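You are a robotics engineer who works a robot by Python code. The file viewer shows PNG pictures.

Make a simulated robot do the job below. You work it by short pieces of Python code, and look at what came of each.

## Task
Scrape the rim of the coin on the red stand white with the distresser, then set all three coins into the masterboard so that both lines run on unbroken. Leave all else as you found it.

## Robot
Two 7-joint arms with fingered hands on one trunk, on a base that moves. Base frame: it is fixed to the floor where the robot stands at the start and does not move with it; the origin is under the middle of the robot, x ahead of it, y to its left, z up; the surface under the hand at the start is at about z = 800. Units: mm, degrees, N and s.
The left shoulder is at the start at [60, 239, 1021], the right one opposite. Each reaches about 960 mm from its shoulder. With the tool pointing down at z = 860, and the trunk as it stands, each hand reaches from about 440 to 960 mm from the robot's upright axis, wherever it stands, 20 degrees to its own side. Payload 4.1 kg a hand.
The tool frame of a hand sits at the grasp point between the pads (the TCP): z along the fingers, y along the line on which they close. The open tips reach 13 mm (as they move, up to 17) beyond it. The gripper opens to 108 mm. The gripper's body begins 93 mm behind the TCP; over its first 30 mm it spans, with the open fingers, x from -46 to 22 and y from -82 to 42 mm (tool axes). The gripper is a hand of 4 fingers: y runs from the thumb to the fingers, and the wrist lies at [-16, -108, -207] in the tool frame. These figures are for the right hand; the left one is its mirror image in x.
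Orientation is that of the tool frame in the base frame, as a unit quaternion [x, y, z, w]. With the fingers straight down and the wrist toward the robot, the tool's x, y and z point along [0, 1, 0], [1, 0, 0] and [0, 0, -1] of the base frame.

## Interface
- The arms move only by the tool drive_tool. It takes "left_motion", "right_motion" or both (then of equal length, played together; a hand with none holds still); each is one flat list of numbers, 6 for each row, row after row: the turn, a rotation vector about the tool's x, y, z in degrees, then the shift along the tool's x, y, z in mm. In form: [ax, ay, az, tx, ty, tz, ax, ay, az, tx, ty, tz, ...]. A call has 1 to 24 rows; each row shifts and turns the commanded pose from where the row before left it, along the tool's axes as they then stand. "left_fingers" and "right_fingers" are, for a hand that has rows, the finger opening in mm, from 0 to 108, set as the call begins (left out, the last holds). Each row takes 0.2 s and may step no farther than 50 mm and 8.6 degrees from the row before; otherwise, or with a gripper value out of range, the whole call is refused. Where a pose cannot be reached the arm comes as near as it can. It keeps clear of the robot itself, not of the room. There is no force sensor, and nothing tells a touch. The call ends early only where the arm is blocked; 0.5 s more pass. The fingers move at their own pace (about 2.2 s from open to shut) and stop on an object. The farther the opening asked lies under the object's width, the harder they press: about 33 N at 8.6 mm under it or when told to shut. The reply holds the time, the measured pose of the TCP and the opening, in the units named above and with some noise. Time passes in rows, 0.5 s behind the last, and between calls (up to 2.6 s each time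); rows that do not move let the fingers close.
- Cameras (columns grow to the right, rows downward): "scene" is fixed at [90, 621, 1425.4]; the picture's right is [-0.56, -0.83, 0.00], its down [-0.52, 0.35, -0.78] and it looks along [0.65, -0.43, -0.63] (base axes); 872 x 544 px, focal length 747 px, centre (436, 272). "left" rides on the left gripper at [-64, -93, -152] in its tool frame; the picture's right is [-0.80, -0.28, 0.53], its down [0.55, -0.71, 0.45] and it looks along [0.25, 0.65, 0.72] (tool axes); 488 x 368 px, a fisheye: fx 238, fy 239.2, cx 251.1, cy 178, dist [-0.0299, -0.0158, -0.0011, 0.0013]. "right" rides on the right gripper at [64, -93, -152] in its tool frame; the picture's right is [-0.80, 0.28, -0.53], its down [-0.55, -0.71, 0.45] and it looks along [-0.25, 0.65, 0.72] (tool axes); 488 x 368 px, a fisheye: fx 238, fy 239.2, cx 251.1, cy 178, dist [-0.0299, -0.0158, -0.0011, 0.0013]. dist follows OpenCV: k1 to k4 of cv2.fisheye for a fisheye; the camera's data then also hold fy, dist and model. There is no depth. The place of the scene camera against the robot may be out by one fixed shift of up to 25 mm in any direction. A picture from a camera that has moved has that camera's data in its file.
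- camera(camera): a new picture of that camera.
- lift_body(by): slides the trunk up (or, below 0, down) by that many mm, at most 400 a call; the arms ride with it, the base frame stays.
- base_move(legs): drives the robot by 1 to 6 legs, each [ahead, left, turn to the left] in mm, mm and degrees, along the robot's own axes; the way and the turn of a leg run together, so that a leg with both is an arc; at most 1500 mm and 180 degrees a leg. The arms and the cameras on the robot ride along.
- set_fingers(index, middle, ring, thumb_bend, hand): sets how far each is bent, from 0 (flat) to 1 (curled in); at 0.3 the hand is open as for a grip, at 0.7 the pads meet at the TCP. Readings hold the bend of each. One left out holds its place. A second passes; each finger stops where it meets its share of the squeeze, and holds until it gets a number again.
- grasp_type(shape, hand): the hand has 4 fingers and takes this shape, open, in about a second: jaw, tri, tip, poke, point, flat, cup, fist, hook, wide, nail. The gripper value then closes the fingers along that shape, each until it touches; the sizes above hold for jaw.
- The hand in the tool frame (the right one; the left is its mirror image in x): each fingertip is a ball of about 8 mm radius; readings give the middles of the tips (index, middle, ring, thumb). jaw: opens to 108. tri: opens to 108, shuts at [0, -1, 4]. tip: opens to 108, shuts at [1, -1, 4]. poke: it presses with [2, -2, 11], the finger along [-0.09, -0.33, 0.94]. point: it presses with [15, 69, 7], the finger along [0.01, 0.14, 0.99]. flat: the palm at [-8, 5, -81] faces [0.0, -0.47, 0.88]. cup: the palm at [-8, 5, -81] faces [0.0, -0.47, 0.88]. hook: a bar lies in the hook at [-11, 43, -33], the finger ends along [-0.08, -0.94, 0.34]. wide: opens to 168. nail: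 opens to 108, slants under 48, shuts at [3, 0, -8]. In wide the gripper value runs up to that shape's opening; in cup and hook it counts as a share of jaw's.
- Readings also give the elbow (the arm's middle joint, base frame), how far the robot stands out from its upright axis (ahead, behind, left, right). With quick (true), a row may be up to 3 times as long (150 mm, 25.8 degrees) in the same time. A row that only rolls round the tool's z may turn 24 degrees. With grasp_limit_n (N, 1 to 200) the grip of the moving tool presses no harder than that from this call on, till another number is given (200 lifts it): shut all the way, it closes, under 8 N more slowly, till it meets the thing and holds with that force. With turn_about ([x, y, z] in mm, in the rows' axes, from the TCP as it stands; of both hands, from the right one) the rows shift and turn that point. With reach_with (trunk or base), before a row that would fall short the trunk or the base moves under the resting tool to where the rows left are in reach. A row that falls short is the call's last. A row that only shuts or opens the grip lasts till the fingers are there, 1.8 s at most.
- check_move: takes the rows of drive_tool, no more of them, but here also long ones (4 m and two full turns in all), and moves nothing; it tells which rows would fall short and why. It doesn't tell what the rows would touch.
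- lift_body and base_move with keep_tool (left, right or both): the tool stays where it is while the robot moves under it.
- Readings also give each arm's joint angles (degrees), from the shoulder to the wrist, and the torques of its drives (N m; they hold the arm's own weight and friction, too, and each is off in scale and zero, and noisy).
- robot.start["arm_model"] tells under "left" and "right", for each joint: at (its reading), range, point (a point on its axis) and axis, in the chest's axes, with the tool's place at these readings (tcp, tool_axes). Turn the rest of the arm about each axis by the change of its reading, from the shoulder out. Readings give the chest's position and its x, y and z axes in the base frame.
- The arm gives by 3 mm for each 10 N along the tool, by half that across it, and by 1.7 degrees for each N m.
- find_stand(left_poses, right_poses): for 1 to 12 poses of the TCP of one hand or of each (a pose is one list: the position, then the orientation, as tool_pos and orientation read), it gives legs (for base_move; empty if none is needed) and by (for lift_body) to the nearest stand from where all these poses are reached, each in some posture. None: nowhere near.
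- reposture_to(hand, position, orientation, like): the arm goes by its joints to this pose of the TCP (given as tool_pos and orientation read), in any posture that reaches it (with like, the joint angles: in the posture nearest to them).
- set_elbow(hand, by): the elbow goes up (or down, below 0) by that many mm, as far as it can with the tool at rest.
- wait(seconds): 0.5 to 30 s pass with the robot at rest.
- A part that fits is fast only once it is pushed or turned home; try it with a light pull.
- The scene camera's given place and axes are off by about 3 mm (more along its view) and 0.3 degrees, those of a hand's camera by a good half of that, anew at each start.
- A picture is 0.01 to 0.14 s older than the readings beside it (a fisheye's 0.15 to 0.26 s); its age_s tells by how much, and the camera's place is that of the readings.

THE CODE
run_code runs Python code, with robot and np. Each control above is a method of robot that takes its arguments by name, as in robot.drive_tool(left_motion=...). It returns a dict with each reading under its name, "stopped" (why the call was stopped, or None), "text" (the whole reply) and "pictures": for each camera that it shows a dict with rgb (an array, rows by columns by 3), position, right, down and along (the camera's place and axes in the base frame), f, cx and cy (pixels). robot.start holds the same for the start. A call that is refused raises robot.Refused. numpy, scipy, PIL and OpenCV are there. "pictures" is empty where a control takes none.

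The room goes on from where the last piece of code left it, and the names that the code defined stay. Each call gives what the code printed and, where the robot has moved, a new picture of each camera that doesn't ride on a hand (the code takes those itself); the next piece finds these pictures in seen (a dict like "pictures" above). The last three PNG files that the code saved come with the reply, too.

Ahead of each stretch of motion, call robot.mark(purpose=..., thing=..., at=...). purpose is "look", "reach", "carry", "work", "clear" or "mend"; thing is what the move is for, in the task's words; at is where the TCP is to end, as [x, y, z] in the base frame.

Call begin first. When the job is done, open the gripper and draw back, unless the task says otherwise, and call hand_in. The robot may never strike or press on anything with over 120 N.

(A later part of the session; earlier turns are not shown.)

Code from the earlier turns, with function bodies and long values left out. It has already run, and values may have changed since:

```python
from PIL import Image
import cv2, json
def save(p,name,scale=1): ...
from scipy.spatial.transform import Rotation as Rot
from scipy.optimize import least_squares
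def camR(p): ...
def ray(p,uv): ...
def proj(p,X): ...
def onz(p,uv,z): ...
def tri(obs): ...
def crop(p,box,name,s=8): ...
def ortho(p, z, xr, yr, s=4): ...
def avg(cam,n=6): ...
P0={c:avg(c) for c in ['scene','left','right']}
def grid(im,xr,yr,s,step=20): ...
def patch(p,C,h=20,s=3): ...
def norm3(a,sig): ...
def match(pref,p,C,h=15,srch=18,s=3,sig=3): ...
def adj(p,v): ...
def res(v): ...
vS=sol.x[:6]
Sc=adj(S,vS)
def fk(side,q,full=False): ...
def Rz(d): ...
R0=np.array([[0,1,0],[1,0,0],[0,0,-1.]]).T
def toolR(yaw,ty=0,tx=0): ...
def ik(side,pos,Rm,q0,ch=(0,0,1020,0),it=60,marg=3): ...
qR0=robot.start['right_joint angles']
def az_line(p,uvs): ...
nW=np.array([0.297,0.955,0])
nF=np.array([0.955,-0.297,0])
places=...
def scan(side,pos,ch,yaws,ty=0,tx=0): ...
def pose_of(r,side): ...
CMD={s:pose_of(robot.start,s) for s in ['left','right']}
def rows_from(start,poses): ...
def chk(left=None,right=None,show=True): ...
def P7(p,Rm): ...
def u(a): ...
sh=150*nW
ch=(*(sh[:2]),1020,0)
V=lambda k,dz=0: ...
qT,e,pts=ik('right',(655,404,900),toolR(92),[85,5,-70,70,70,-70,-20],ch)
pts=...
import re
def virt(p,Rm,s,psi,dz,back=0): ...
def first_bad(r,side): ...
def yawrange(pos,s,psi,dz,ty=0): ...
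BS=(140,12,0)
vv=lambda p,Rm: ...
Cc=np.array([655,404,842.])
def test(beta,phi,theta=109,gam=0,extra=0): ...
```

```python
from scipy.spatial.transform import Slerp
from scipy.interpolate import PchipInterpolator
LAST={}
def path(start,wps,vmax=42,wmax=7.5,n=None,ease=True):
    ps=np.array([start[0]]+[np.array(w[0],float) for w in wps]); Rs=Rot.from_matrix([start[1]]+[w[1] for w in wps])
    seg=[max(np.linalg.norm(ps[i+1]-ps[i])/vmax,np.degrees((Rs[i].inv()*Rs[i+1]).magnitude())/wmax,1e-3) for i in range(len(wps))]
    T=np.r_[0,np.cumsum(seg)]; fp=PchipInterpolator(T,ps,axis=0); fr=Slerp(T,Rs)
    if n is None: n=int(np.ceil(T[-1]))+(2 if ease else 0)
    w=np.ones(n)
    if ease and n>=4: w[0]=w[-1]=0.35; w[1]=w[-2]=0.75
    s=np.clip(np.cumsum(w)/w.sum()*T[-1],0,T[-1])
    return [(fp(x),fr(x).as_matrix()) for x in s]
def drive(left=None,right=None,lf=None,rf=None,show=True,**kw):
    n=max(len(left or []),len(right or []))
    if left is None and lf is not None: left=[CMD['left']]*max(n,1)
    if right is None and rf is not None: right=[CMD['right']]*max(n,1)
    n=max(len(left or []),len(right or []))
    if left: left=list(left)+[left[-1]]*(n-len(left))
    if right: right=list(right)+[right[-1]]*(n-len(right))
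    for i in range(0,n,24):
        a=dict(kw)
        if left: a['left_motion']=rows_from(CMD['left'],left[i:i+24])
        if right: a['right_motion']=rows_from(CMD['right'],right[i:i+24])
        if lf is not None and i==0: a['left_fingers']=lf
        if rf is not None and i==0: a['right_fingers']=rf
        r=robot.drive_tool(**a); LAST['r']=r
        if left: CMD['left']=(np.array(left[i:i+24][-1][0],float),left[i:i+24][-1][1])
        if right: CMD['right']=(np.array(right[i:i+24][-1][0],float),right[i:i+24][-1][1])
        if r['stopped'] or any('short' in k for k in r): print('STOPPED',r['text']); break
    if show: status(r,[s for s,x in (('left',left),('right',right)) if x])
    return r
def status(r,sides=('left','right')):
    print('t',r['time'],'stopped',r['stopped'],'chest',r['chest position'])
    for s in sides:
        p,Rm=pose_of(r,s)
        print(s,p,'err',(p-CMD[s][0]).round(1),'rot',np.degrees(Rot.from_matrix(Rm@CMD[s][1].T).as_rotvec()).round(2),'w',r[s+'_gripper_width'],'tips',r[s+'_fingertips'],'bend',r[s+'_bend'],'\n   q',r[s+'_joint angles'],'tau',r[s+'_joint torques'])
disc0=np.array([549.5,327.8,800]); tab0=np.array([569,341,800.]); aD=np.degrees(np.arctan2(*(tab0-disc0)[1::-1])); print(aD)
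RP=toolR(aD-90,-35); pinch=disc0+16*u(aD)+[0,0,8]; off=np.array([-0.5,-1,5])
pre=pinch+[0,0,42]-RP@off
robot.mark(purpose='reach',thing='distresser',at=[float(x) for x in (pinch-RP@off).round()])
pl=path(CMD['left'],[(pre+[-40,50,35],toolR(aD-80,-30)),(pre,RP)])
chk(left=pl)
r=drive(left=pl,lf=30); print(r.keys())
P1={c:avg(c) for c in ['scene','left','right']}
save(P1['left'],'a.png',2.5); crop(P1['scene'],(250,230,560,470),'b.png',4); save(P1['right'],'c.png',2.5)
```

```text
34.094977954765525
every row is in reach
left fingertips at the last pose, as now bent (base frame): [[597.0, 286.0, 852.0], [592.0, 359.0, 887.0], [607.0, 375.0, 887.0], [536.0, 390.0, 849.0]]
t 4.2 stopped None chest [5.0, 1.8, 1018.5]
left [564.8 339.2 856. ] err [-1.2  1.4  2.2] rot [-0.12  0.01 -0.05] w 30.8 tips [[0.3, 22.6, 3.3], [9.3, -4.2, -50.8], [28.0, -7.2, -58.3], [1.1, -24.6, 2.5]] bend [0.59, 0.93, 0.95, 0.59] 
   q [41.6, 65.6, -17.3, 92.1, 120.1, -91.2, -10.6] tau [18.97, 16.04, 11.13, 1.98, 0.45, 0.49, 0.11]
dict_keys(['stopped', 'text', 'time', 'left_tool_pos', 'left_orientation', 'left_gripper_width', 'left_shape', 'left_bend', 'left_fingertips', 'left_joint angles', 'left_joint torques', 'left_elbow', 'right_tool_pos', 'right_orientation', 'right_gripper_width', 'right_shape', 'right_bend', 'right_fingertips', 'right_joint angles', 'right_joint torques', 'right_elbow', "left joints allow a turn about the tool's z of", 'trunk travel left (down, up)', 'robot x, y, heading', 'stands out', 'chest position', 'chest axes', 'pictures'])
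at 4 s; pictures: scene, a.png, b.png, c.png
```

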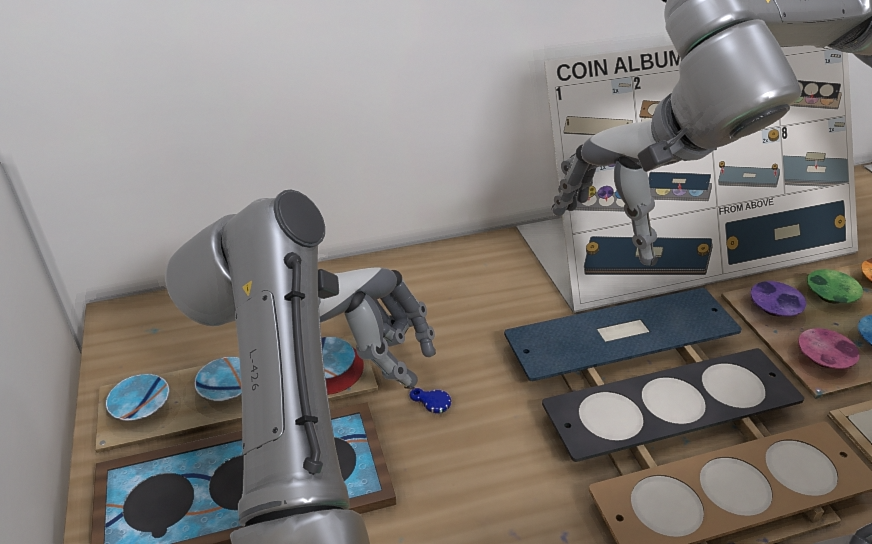

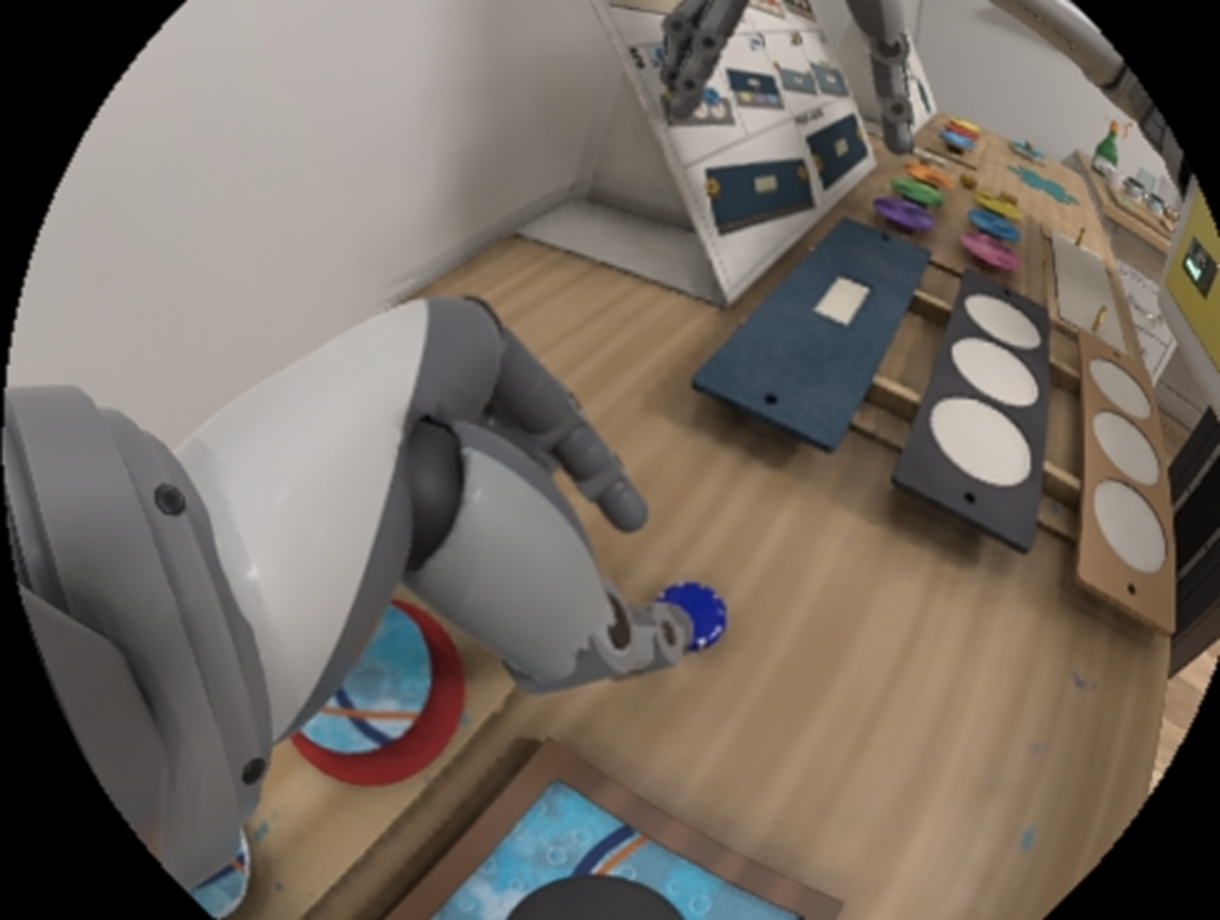

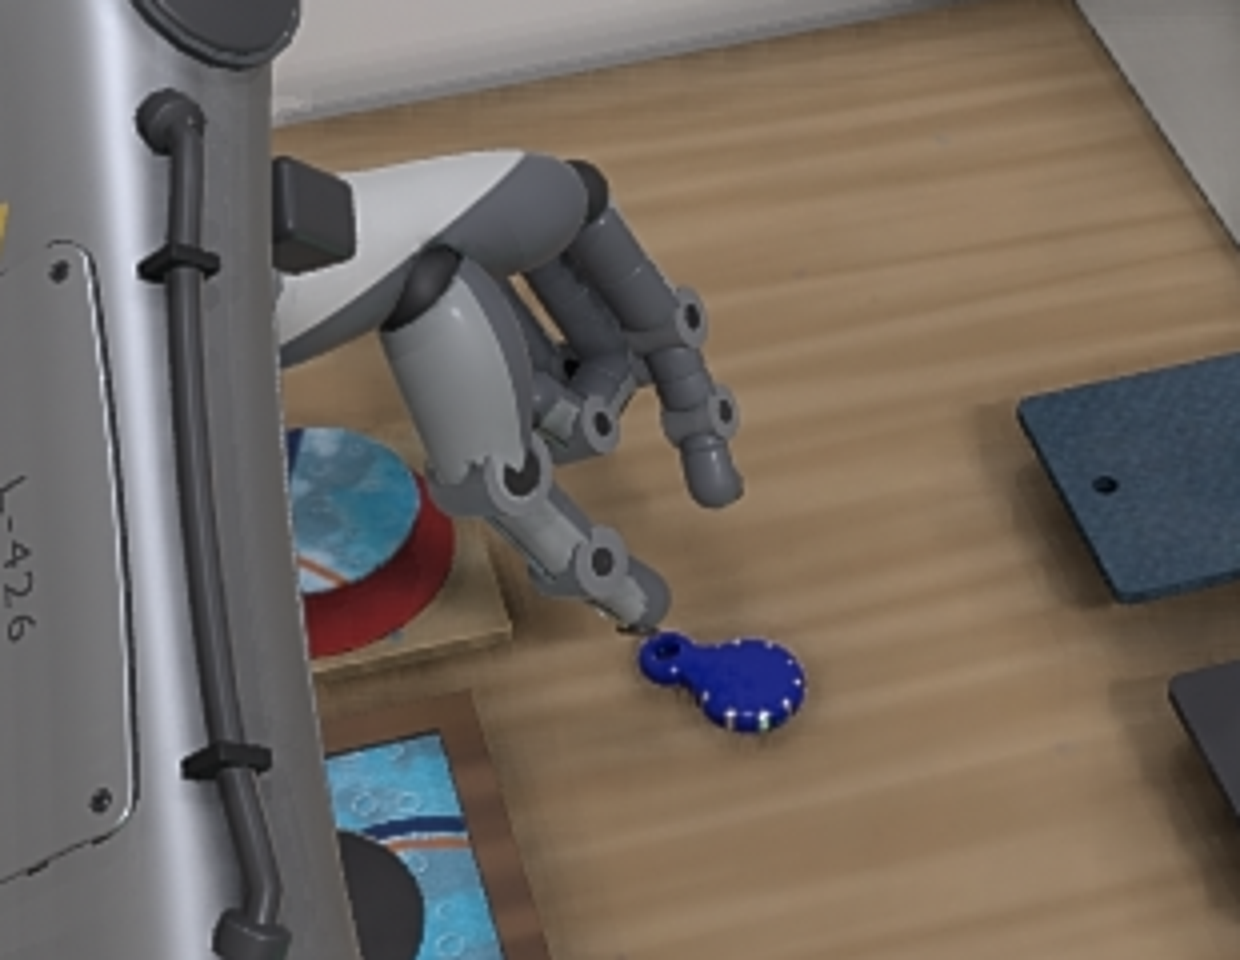

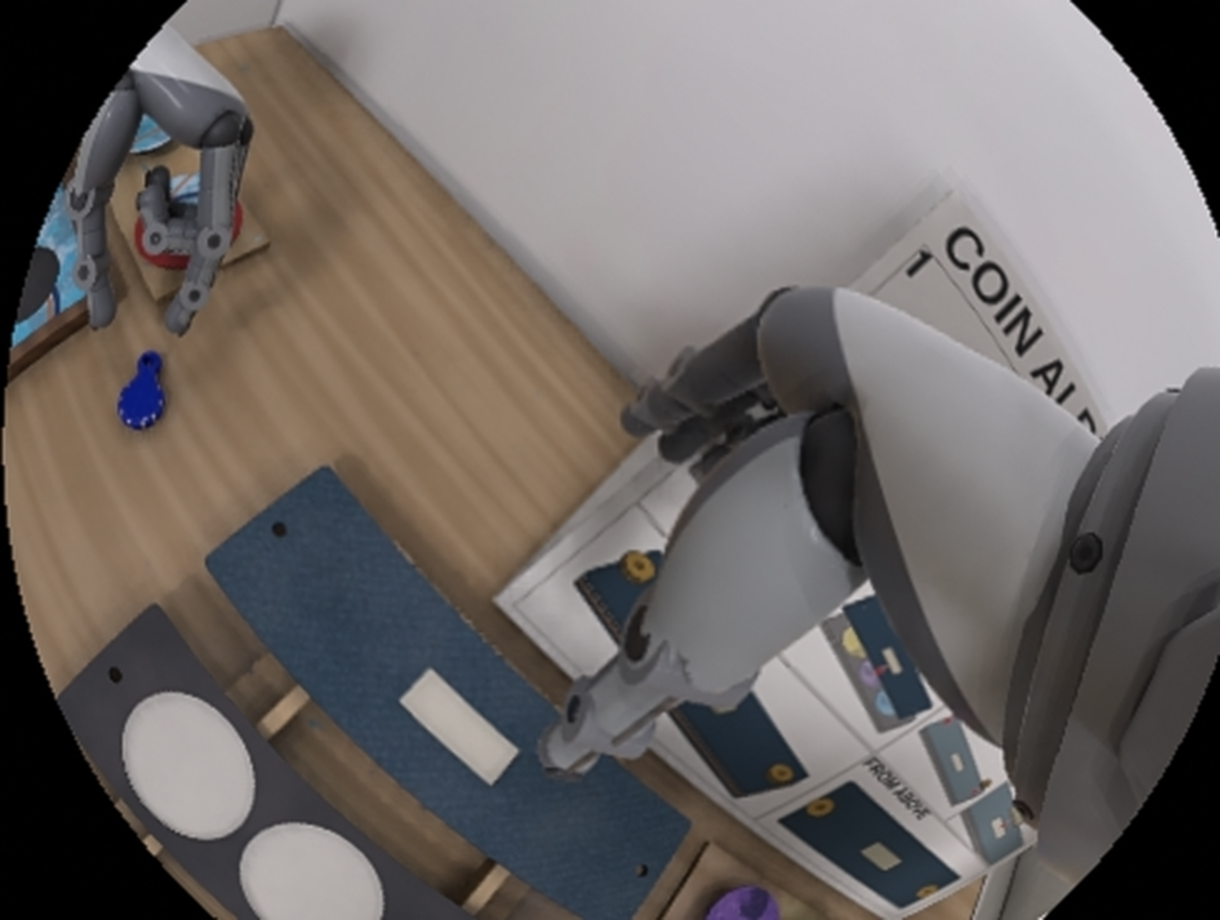

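```python
print(r["left joints allow a turn about the tool's z of"])
CAMT={}
for s in ('left','right'):
    Rt=R0; pt=pose_of(robot.start,s)[0]
    CAMT[s]=(np.array([-64 if s=='left' else 64,-93,-152.]),Rt.T@camR(P0[s]))
    print(s,Rt.T@(P0[s]['position']-pt),CAMT[s][1].round(3))
def tool_from_cam(p,s):
    Rm=camR(p)@CAMT[s][1].T; U,_,Vt=np.linalg.svd(Rm); Rm=U@Vt
    return p['position']-Rm@CAMT[s][0],Rm
print(tool_from_cam(P1['left'],'left')[0],CMD['left'][0])
print([robot.camera(camera='left')['pictures']['left']['position'] for _ in range(4)])
S1=adj(P1['scene'],vS)
xr=(525,590);yr=(300,365)
ims=[grid(ortho(p,807,xr,yr,8),xr,yr,8,10) for p in (S1,P1['left'],P1['right'])]
Image.fromarray(np.hstack(ims)).save('a.png')
def overlay(p,box,pts,s=8,rad=None):
    im=np.array(Image.fromarray(p['rgb']).crop(box).resize(((box[2]-box[0])*s,(box[3]-box[1])*s),Image.BICUBIC))
    for X in pts:
        uu=(proj(p,X)[0]+0.5-box[:2])*s; cv2.circle(im,tuple(int(a) for a in uu),3,(255,0,0),-1)
        if rad: cv2.circle(im,tuple(int(a) for a in uu),int(s*rad*p['f']/np.linalg.norm(X-p['position'])),(255,0,0),1)
    return im
pL,RL=tool_from_cam(P1['left'],'left'); tips=[pL+RL@np.array(t) for t in r['left_fingertips']]; print(np.round(tips,1))
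a=overlay(S1,(360,290,460,420),tips,6,8); b=overlay(P1['left'],(210,160,310,290),tips,6,8); c=overlay(P1['right'],(10,50,110,180),tips,6,8)
Image.fromarray(np.hstack([a,b,c])).save('b.png')
xr=(480,720);yr=(330,520)
Image.fromarray(np.hstack([grid(ortho(p,812,xr,yr,4),xr,yr,4) for p in (S1,P1['left'])])).save('c.png')
```

```text
[50.0, -200.0]
left [ -64.2  -92.  -150.9] [[-0.798  0.55   0.248]
 [-0.284 -0.705  0.65 ]
 [ 0.532  0.448  0.718]]
right [  65.2  -91.4 -151.9] [[-0.797 -0.55  -0.25 ]
 [ 0.283 -0.706  0.649]
 [-0.534  0.446  0.718]]
[564.86542868 338.84709776 856.28950951] [566.02441215 337.7781861  853.808972  ]
[array([ 541.4,  435.5, 1017.4]), array([ 541.4,  435.5, 1017.4]), array([ 541.4,  435.5, 1017.4]), array([ 541.4,  435.5, 1017.4])]
[[576.2 319.2 853.4]
 [592.9 363.  892.5]
 [607.5 376.5 887.9]
 [550.6 358.9 853.6]]
at 4 s; pictures: a.png, b.png, c.png
```

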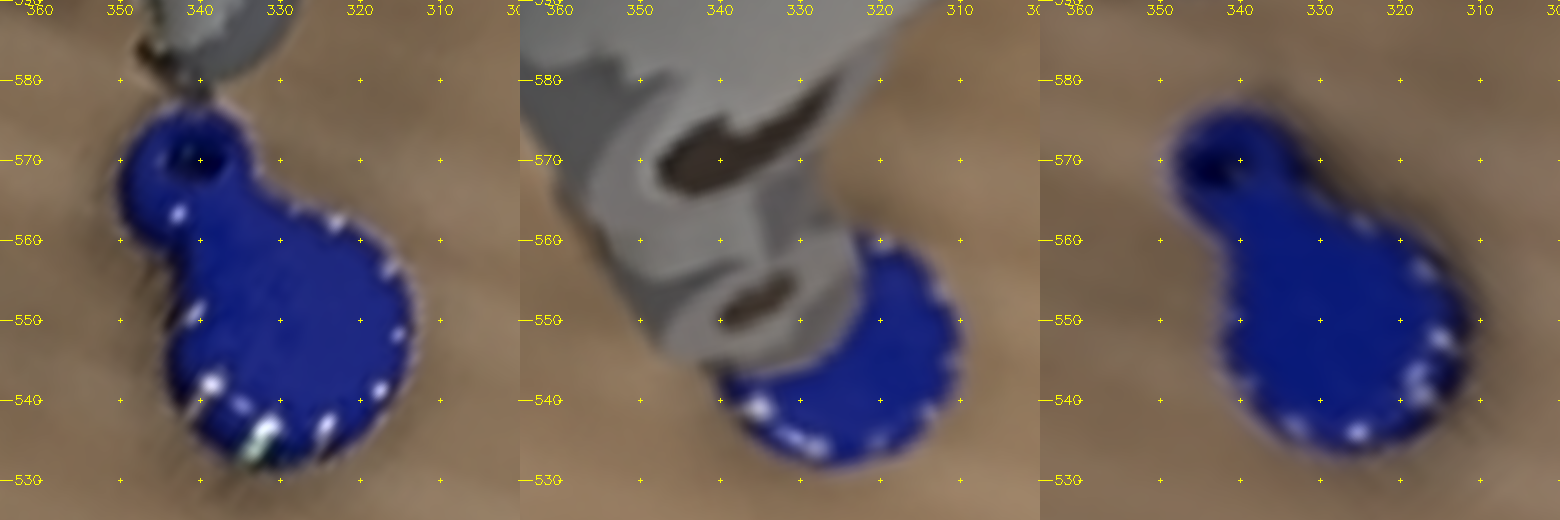

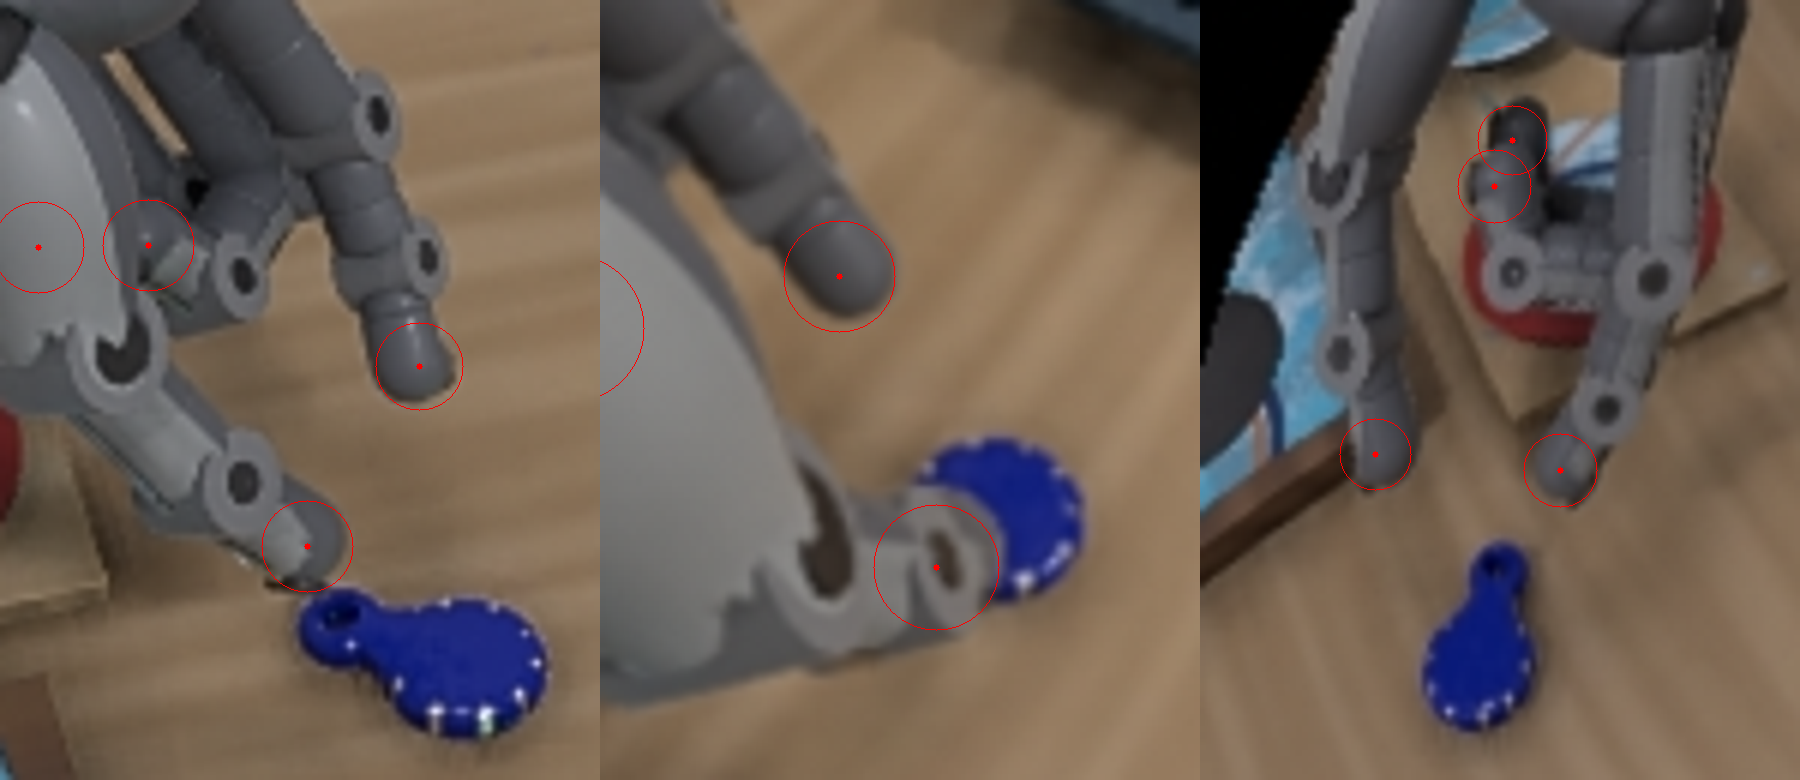

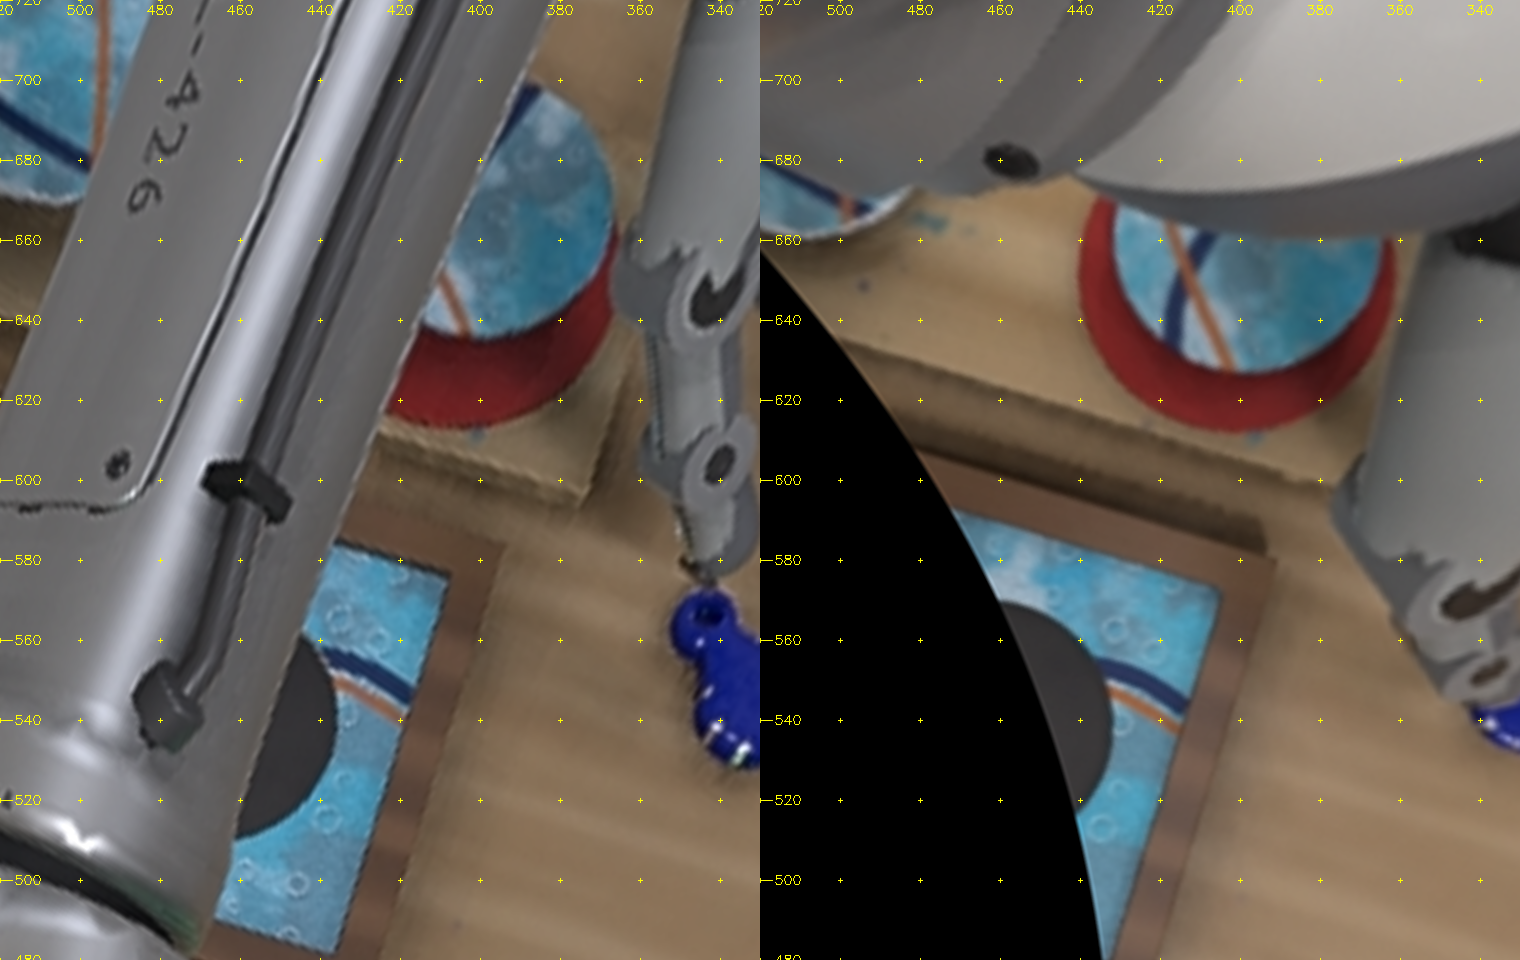

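```python
pn=robot.camera(camera='left')['pictures']['left']; print(pn['position'],P1['left']['position'],pn['age_s'],np.abs(pn['rgb'].astype(float)-P1['left']['rgb']).mean())
VIEWS={'S':('scene',P0['scene']),'L0':('left',P0['left']),'R0':('right',P0['right']),'L1':('left',P1['left'])}
def adjm(p,v):  # v in camera frame
    q=dict(p); Cm=camR(p); q['position']=p['position']+Cm@v[:3]; C2=Cm@Rot.from_rotvec(np.radians(v[3:6])).as_matrix()
    q['right'],q['down'],q['along']=C2.T; return q
FE={} # name: dict(scene pic, uv, z, h)
def addf(n,pic,X,h,grp): FE[n]=dict(pic=pic,X=np.array(X,float),h=h,grp=grp,obs={'S':proj(adj(pic,vS),X)[0]})
s0,s1=P0['scene'],P1['scene']
for n,pic,X,h,g in [('redcoin',s0,(654.8,404.4,824),20,'coin'),('redx',s0,(640,416,824),10,'coin'),('coinM',s0,(687.2,508.9,824),22,'coin'),('coinL',s0,(714.3,595,824),22,'coin'),
 ('dist',s0,(554,331,806),22,'dist'),('nose',s0,(539,325,806),9,'dist'),('screw',s0,(681.2,354.1,807),8,'plank'),('spot2',s0,(672.8,482.2,807),8,'plank'),('spot3',s0,(617,400,807),7,'plank'),
 ('bluehole',s0,(536.9,217.1,828.4),9,'alb'),('label',s0,(501.7,103.2,828.4),32,'alb'),('blackhole',s0,(433,249.2,828.4),9,'alb'),('blackdisc',s0,(417.6,203.6,828),37,'alb'),('brownhole',s0,(*onz(Sc,(619,517.5),828.4)[0],),9,'alb'),
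 ('spot',s0,(834.5,546.2,800),12,'table'),('spot4',s1,(*onz(Sc,(564,537),800)[0],),9,'table'),
 ('bR',s1,(549,428,812),11,'board'),('bcorner',s1,(574,411,812),9,'board'),('bnear',s1,(485,439,812),10,'board'),('bLM',s1,(*onz(Sc,(205,486),812)[0],),12,'board')]:
    addf(n,pic,X,h,g)
def addview(vn,only=None,thr=0.85,cal=None,srch=8):
    p=VIEWS[vn][1] if cal is None else cal
    for n,f in FE.items():
        if only and n not in only: continue
        uv=proj(p,f['X'])[0]
        if not(8<uv[0]<480 and 8<uv[1]<360) or np.hypot(uv[0]-251,uv[1]-178)>238: continue
        uu,sc=match(adj(f['pic'],vS),p,f['X'],f['h'],srch=srch,sig=2.5)
        if sc>thr: f['obs'][vn]=uu
        print(vn,n,uu.round(1),round(sc,2),'*' if sc>thr else '',end=' | ')
    print()
for vn in ['L0','R0','L1']: addview(vn)
CAL={}
def BA(show=True):
    ns=[n for n in FE if len(FE[n]['obs'])>1]; vs=[v for v in VIEWS if v!='S']; gs=sorted({FE[n]['grp'] for n in ns})
    def cams(v):
        c={'S':adj(P0['scene'],v[:6])}
        for i,vn in enumerate(vs):
            m=v[6:12] if VIEWS[vn][0]=='left' else v[12:18]
            c[vn]=adjm(VIEWS[vn][1],m+v[18+6*i:24+6*i])
        return c
    o=18+6*len(vs)
    def rs(v,det=False):
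        c=cams(v); X=v[o:o+3*len(ns)].reshape(-1,3); G=dict(zip(gs,v[o+3*len(ns):])); r=[]
        for n,x in zip(ns,X):
            for vn,uu in FE[n]['obs'].items():
                e=proj(c[vn],x)[0]-uu; r+=list(e/0.3)
                if det and np.abs(e).max()>0.7: print('  res',n,vn,e.round(1))
            r.append((x[2]-G[FE[n]['grp']])/0.3)
        r+=list(v[0:3]/14)+list(v[3:6]/0.25)
        for k in (6,12): r+=list(v[k:k+3]/1.5)+list(v[k+3:k+6]/0.2)
        for i in range(len(vs)): r+=list(v[18+6*i:21+6*i]/0.5)+list(v[21+6*i:24+6*i]/0.1)
        if 'table' in G: r.append((G['table']-800)/3)
        return np.array(r)
    x0=np.r_[vS,np.zeros(o-6),np.array([FE[n]['X'] for n in ns]).ravel(),[np.mean([FE[n]['X'][2] for n in ns if FE[n]['grp']==g]) for g in gs]]
    s=least_squares(rs,x0,loss='soft_l1'); v=s.x
    CAL['scene'],CAL['left'],CAL['right']=v[:6],v[6:12],v[12:18]; CAL['cams']=cams(v); CAL['X']=dict(zip(ns,v[o:o+3*len(ns)].reshape(-1,3))); CAL['G']=dict(zip(gs,v[o+3*len(ns):]))
    if show:
        np.set_printoptions(suppress=True); print('cost',s.cost); print(v[:o].reshape(-1,6).round(2)); rs(v,True); print({k:round(z,1) for k,z in CAL['G'].items()}); print({n:x.round(1).tolist() for n,x in CAL['X'].items()})
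BA()
```

```text
[ 541.4  435.5 1017.4] [ 541.4  435.5 1017.4] 0.19 1.397639359111428
L0 redcoin [310.3  81.3] 0.95 * | L0 redx [309.   87.9] 0.94 * | L0 coinM [260.6 104. ] 0.93 * | L0 coinL [224.3 122.1] 0.86 * | L0 dist [374.7  93.1] 0.95 * | L0 nose [382.5  95.7] 0.89 * | L0 screw [326.3  69.2] 0.74  | L0 spot2 [275.1 106.5] 0.83  | L0 spot3 [325.2  95.2] 0.95 * | L0 bluehole [420.2  60.1] 0.94 * | L0 blackhole [454.6 101. ] 0.98 * | L0 blackdisc [473.4  94.6] 0.95 * | L0 spot [235.5  91.7] 0.8  | L0 spot4 [461.4 169.4] 0.3  | L0 bR [332.2 122.7] 0.93 * | L0 bcorner [332.2 108.8] 0.97 * | L0 bnear [348.3 152.2] 0.99 * | L0 bLM [255.3 160.8] 0.7  | 
R0 redcoin [73.3 82.1] 0.97 * | R0 redx [63.2 83.8] 0.95 * | R0 coinM [57.3 50.7] 0.93 * | R0 dist [ 57.9 157.3] 0.8  | R0 nose [ 51.3 167. ] 0.71  | R0 screw [102.2  95.1] 0.91 * | R0 spot2 [58.9 62.8] 0.51  | R0 spot3 [ 58.8 104.6] 0.98 * | R0 bluehole [110.8 211.6] 0.98 * | R0 label [183.9 291.1] 0.99 * | R0 blackhole [ 45.3 269.2] 0.98 * | R0 blackdisc [ 73.7 307. ] 0.99 * | R0 spot [97.4 27.1] 0.86 * | R0 bR [ 20.8 121.6] 0.95 * | R0 bcorner [ 36.1 115.5] 0.98 * | 
L1 redcoin [143.3 270.7] 0.44  | L1 redx [149.3 287.3] 0.98 * | L1 dist [270.5 246.3] 0.62  | L1 nose [286.2 245.6] 0.75  | L1 screw [138.3 230.4] 0.12  | L1 spot2 [103.4 332.7] 0.82  | L1 spot3 [183.7 287.3] 0.98 * | L1 bluehole [308.  159.5] 0.97 * | L1 label [336.9 119. ] 0.98 * | L1 blackhole [387.1 198.9] 0.98 * | L1 blackdisc [393.2 175.3] 0.99 * | L1 brownhole [452.1 235.3] 0.97 * | L1 spot4 [426.9 280.2] 0.56  | L1 bR [244.1 340.6] 0.98 * | L1 bcorner [222.2 314.6] 0.98 * | 
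cost 11.565686624467428
[[  9.96   5.38 -12.07  -0.05  -0.04  -0.05]
 [ -0.71   0.22  -1.5   -0.17   0.15   0.01]
 [  0.05   2.1   -1.08  -0.01  -0.03  -0.05]
 [  0.09  -0.17  -0.05  -0.02   0.07  -0.04]
 [  0.01   0.14  -0.1   -0.    -0.01  -0.01]
 [ -0.16   0.2   -0.06  -0.02  -0.03   0.05]]
{'alb': np.float64(828.1), 'board': np.float64(812.1), 'coin': np.float64(824.3), 'dist': np.float64(808.5), 'plank': np.float64(807.3), 'table': np.float64(800.6)}
{'redcoin': [651.3, 403.0, 824.4], 'redx': [636.7, 414.5, 824.3], 'coinM': [683.5, 507.1, 824.3], 'coinL': [710.3, 592.8, 824.3], 'dist': [549.5, 330.8, 808.5], 'nose': [534.8, 324.8, 808.5], 'screw': [677.7, 352.9, 807.3], 'spot3': [614.0, 398.1, 807.2], 'bluehole': [534.6, 215.9, 828.2], 'label': [500.0, 101.8, 828.0], 'blackhole': [430.9, 247.8, 828.2], 'blackdisc': [416.0, 202.0, 827.6], 'brownhole': [326.3, 279.4, 828.2], 'spot': [829.7, 544.4, 800.6], 'bR': [546.3, 426.2, 812.0], 'bcorner': [571.1, 409.6, 812.2], 'bnear': [482.3, 437.2, 812.1]}
at 4 s; pictures: none, as the robot has not moved
```

```python
def cal(p,c): return adj(p,CAL['scene']) if c=='scene' else adjm(p,CAL[c])
S1=cal(P1['scene'],'scene'); L1=CAL['cams']['L1']; R1=cal(P1['right'],'right')
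xr=(520,585);yr=(300,365)
ims=[grid(ortho(p,808.5,xr,yr,8),xr,yr,8,10) for p in (S1,L1,R1)]
Image.fromarray(np.hstack(ims)).save('a.png')
a=overlay(S1,(360,290,460,420),tips,6,7); b=overlay(L1,(210,160,310,290),tips,6,7); c=overlay(R1,(10,50,110,180),tips,6,7)
Image.fromarray(np.hstack([a,b,c])).save('b.png')
```

```text
at 4 s; pictures: a.png, b.png
```

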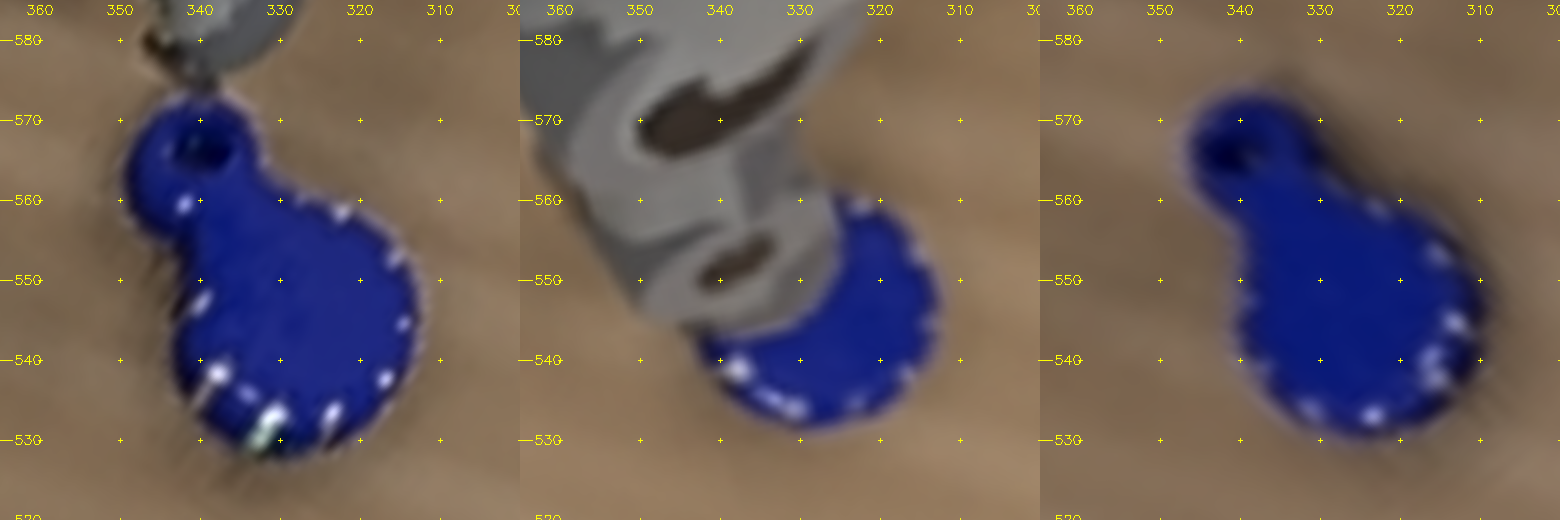

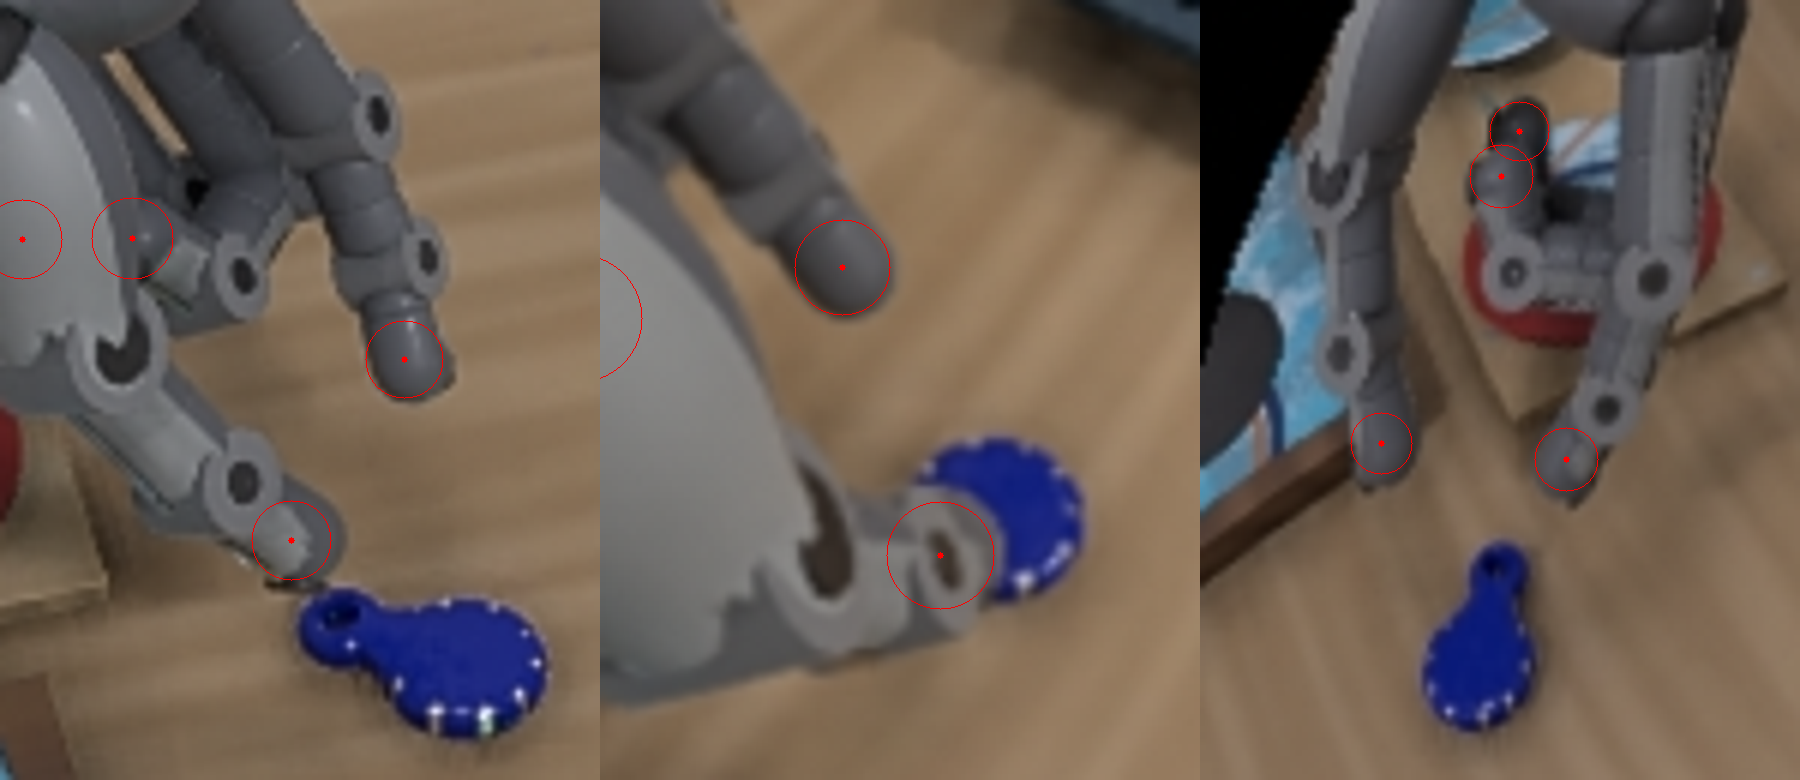

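```python
aD=33.0; disc0=np.array([547,327.8,800.])
RP=toolR(aD-90,-35); pinch=disc0+17*u(aD)+[0,0,9.5]; off=np.array([-0.2,-1,3.6])
tgt=pinch-RP@off
robot.mark(purpose='reach',thing='distresser',at=[float(x) for x in tgt.round()])
pl=path(CMD['left'],[(tgt,RP)],n=5)+[(tgt,RP)]
r=drive(left=pl)
def snap(n=4,cs=('scene','left','right')): return {c:cal(avg(c,n),c) for c in cs}
def tipsW(r,s):
    p,Rm=pose_of(r,s); return np.array([p+Rm@np.array(t) for t in r[s+'_fingertips']])
Q=snap(); tp=tipsW(r,'left'); print(tp.round(1))
a=overlay(Q['scene'],(370,330,470,440),tp[[0,3]],6); b=overlay(Q['left'],(210,160,310,270),tp[[0,3]],6); c=overlay(Q['right'],(10,85,110,195),tp[[0,3]],6)
Image.fromarray(np.hstack([a,b,c])).save('b.png')
```

```text
t 5.5 stopped None chest [4.7, 1.6, 1018.6]
left [564.4 337.  815.3] err [ 0.7 -0.4  3. ] rot [-0.32  0.11  0.1 ] w 30.6 tips [[0.3, 22.6, 3.3], [9.3, -4.2, -50.8], [28.0, -7.2, -58.3], [1.1, -24.6, 2.5]] bend [0.59, 0.93, 0.95, 0.59] 
   q [39.0, 63.3, -18.4, 91.1, 117.9, -90.3, -14.3] tau [17.88, 16.04, 10.63, 2.74, 0.23, 0.36, -0.02]
[[575.4 317.2 812.5]
 [593.  360.8 851.4]
 [607.8 374.  846.7]
 [550.5 357.3 812.5]]
at 6 s; pictures: scene, b.png
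```

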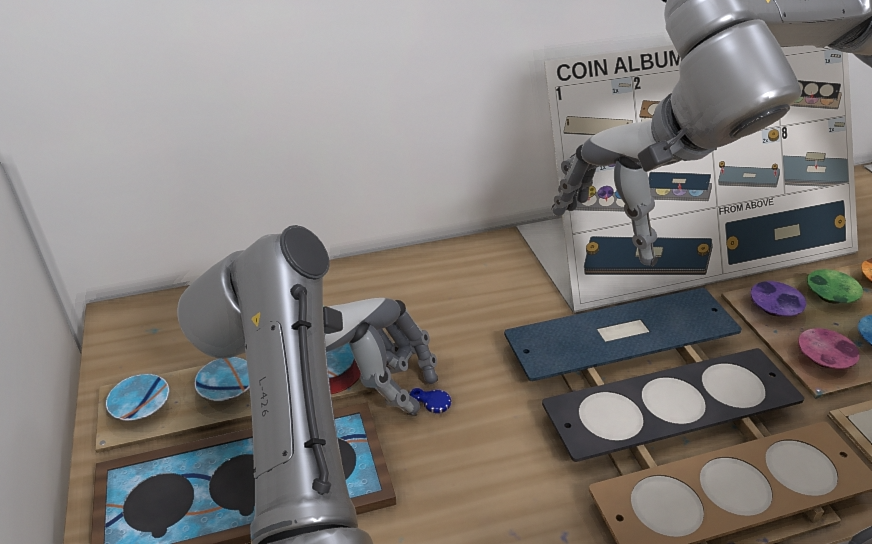

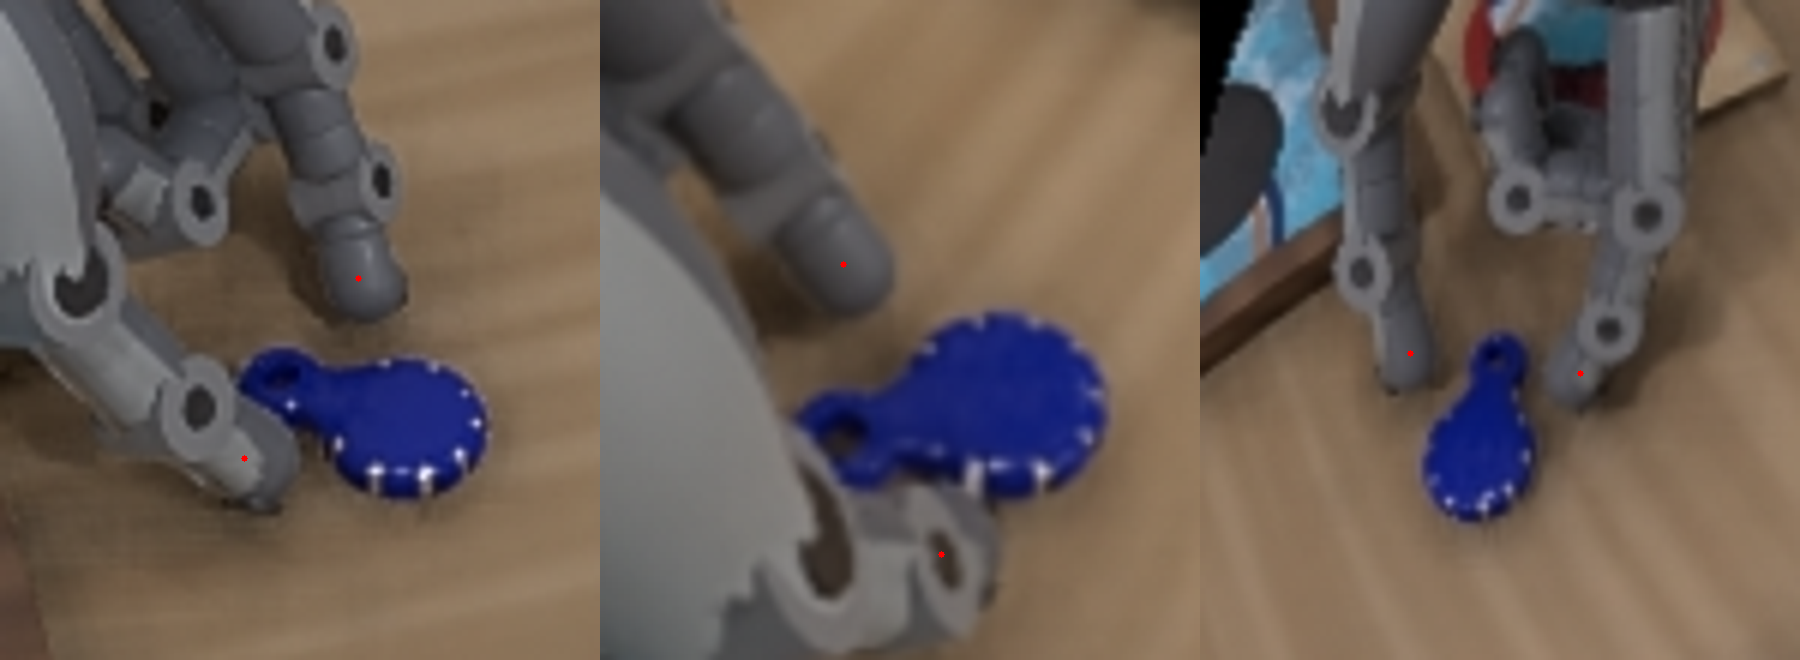

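```python
raw={c:avg(c,4) for c in ('scene','left','right')}
VIEWS['L2']=('left',raw['left']); addview('L2',cal=cal(raw['left'],'left'),thr=0.9); BA()
Q={c:cal(raw[c],c) for c in raw}; Q['left']=CAL['cams']['L2']
xr=(520,590);yr=(300,370)
ims=[]
for p in Q.values():
    im=grid(ortho(p,808,xr,yr,8),xr,yr,8,10)
    for t in tp[[0,3]]: cv2.circle(im,(int((yr[1]-t[1])*8),int((xr[1]-t[0])*8)),60,(255,0,0),1)
    a,b=[(int((yr[1]-t[1])*8),int((xr[1]-t[0])*8)) for t in tp[[0,3]]]; cv2.line(im,a,b,(255,0,0),1)
    ims.append(im)
Image.fromarray(np.hstack(ims)).save('a.png')
```

```text
L2 redcoin [106.1 256.7] 0.24  | L2 redx [132.9 275.4] 0.4  | L2 dist [271.6 227.2] 0.77  | L2 nose [289.  225.8] 0.71  | L2 screw [124.7 208.3] -0.16  | L2 spot2 [ 79. 338.] 0.33  | L2 spot3 [169.6 276.1] 0.87  | L2 bluehole [309.9 134.1] 0.97 * | L2 label [338.  98.] 0.98 * | L2 blackhole [397.8 175.3] 0.98 * | L2 blackdisc [401.4 152.7] 0.97 * | L2 brownhole [466.9 215.4] 0.97 * | L2 spot4 [444.4 251.4] 0.51  | L2 bR [242.3 339. ] 0.97 * | L2 bcorner [214.7 307.7] 0.98 * | 
cost 19.042322222006266
[[  8.74   5.7  -11.93  -0.03  -0.1   -0.06]
 [ -0.46   0.09  -1.33  -0.14   0.16   0.06]
 [  0.59   2.68  -0.28   0.04   0.01  -0.05]
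 [  0.06  -0.03   0.04  -0.06   0.04  -0.03]
 [  0.06   0.15  -0.03   0.01   0.    -0.01]
 [ -0.7    0.46   0.4   -0.06  -0.16   0.08]
 [  0.37  -0.37  -1.25   0.11   0.14  -0.02]]
{'alb': np.float64(826.4), 'board': np.float64(810.7), 'coin': np.float64(823.0), 'dist': np.float64(806.8), 'plank': np.float64(805.8), 'table': np.float64(799.5)}
{'redcoin': [652.6, 402.7, 823.0], 'redx': [638.0, 414.3, 823.0], 'coinM': [684.9, 507.1, 823.0], 'coinL': [712.0, 593.2, 823.0], 'dist': [550.6, 330.2, 806.8], 'nose': [535.8, 324.2, 806.8], 'screw': [679.1, 352.5, 805.9], 'spot3': [615.2, 397.8, 805.7], 'bluehole': [535.6, 215.0, 826.6], 'label': [500.9, 100.4, 826.2], 'blackhole': [431.4, 247.0, 826.5], 'blackdisc': [416.5, 201.0, 825.8], 'brownhole': [326.3, 278.8, 826.6], 'spot': [831.5, 544.6, 799.5], 'bR': [547.2, 425.9, 810.6], 'bcorner': [572.1, 409.5, 810.8], 'bnear': [483.0, 437.1, 810.7]}
at 6 s; pictures: a.png
```

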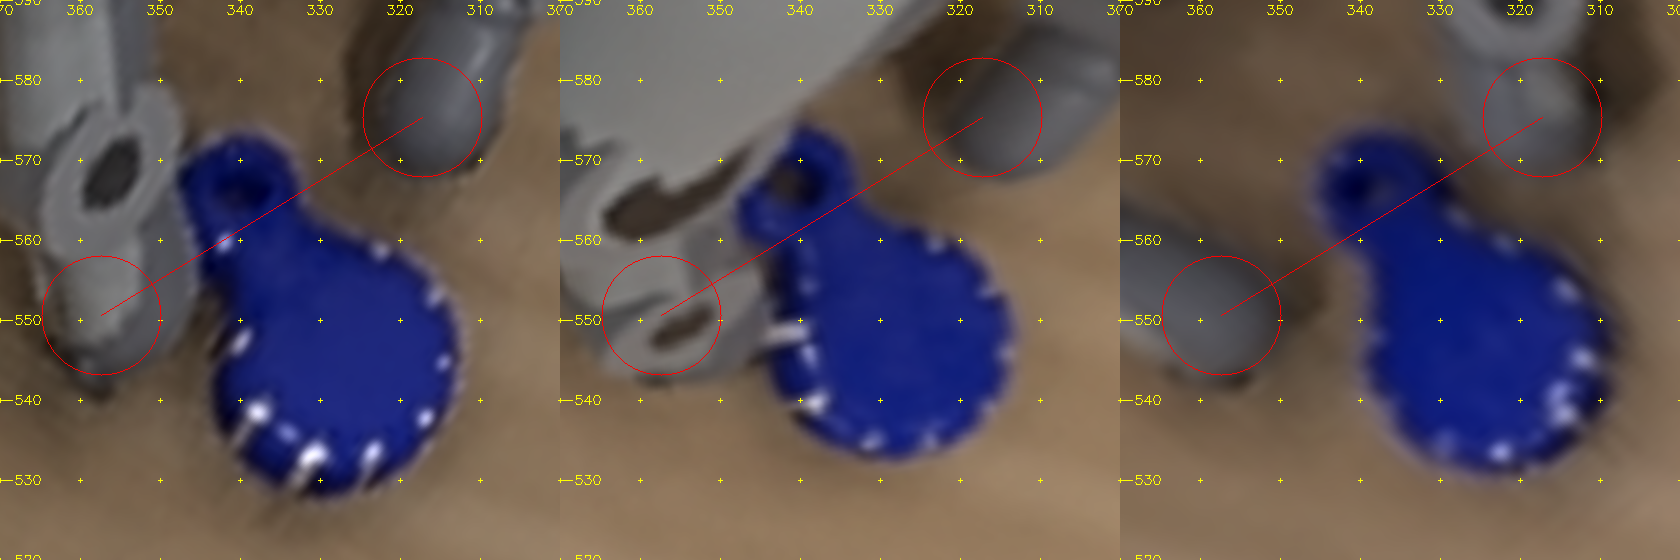

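```python
tgt=CMD['left'][0]-1.0*u(aD)+[0,0,-3.5]
r=drive(left=path(CMD['left'],[(tgt,RP)],n=2))
r=drive(left=[(tgt,RP)],lf=0,grasp_limit_n=22)
raw={c:avg(c,4) for c in ('scene','left','right')}; Q={c:cal(raw[c],c) for c in raw}; tp=tipsW(r,'left'); print(tp.round(1))
a=overlay(Q['scene'],(370,330,470,440),tp[[0,3]],6); b=overlay(Q['left'],(210,160,310,270),tp[[0,3]],6); c=overlay(Q['right'],(10,85,110,195),tp[[0,3]],6)
Image.fromarray(np.hstack([a,b,c])).save('b.png')
```

```text
t 6.1 stopped None chest [3.9, 2.1, 1017.6]
left [563.1 336.9 814.1] err [0.3 0.  5.3] rot [0.12 0.01 0.23] w 31.1 tips [[0.3, 22.6, 3.3], [9.3, -4.2, -50.8], [28.0, -7.2, -58.3], [0.6, -22.7, 2.9]] bend [0.59, 0.93, 0.95, 0.58] 
   q [39.0, 63.4, -18.5, 91.2, 117.6, -90.3, -14.3] tau [14.1, 12.37, 5.8, 2.66, -0.02, 0.03, -0.12]
t 8.0 stopped None chest [3.5, 2.1, 1017.4]
left [564.2 337.3 814.1] err [1.4 0.4 5.3] rot [0.23 0.28 0.04] w 1.2 tips [[-2.1, 2.5, 3.3], [9.5, -4.2, -53.1], [26.9, -7.1, -61.4], [-0.5, -16.8, 3.7]] bend [0.7, 0.94, 0.96, 0.67] 
   q [39.1, 63.4, -18.6, 91.3, 117.6, -90.4, -14.1] tau [14.33, 10.74, 7.28, 1.93, -0.47, 0.52, -0.36]
[[562.5 333.2 812.6]
 [594.2 361.5 852.1]
 [608.5 374.3 848.9]
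 [552.9 350.  811.5]]
at 8 s; pictures: scene, b.png
```

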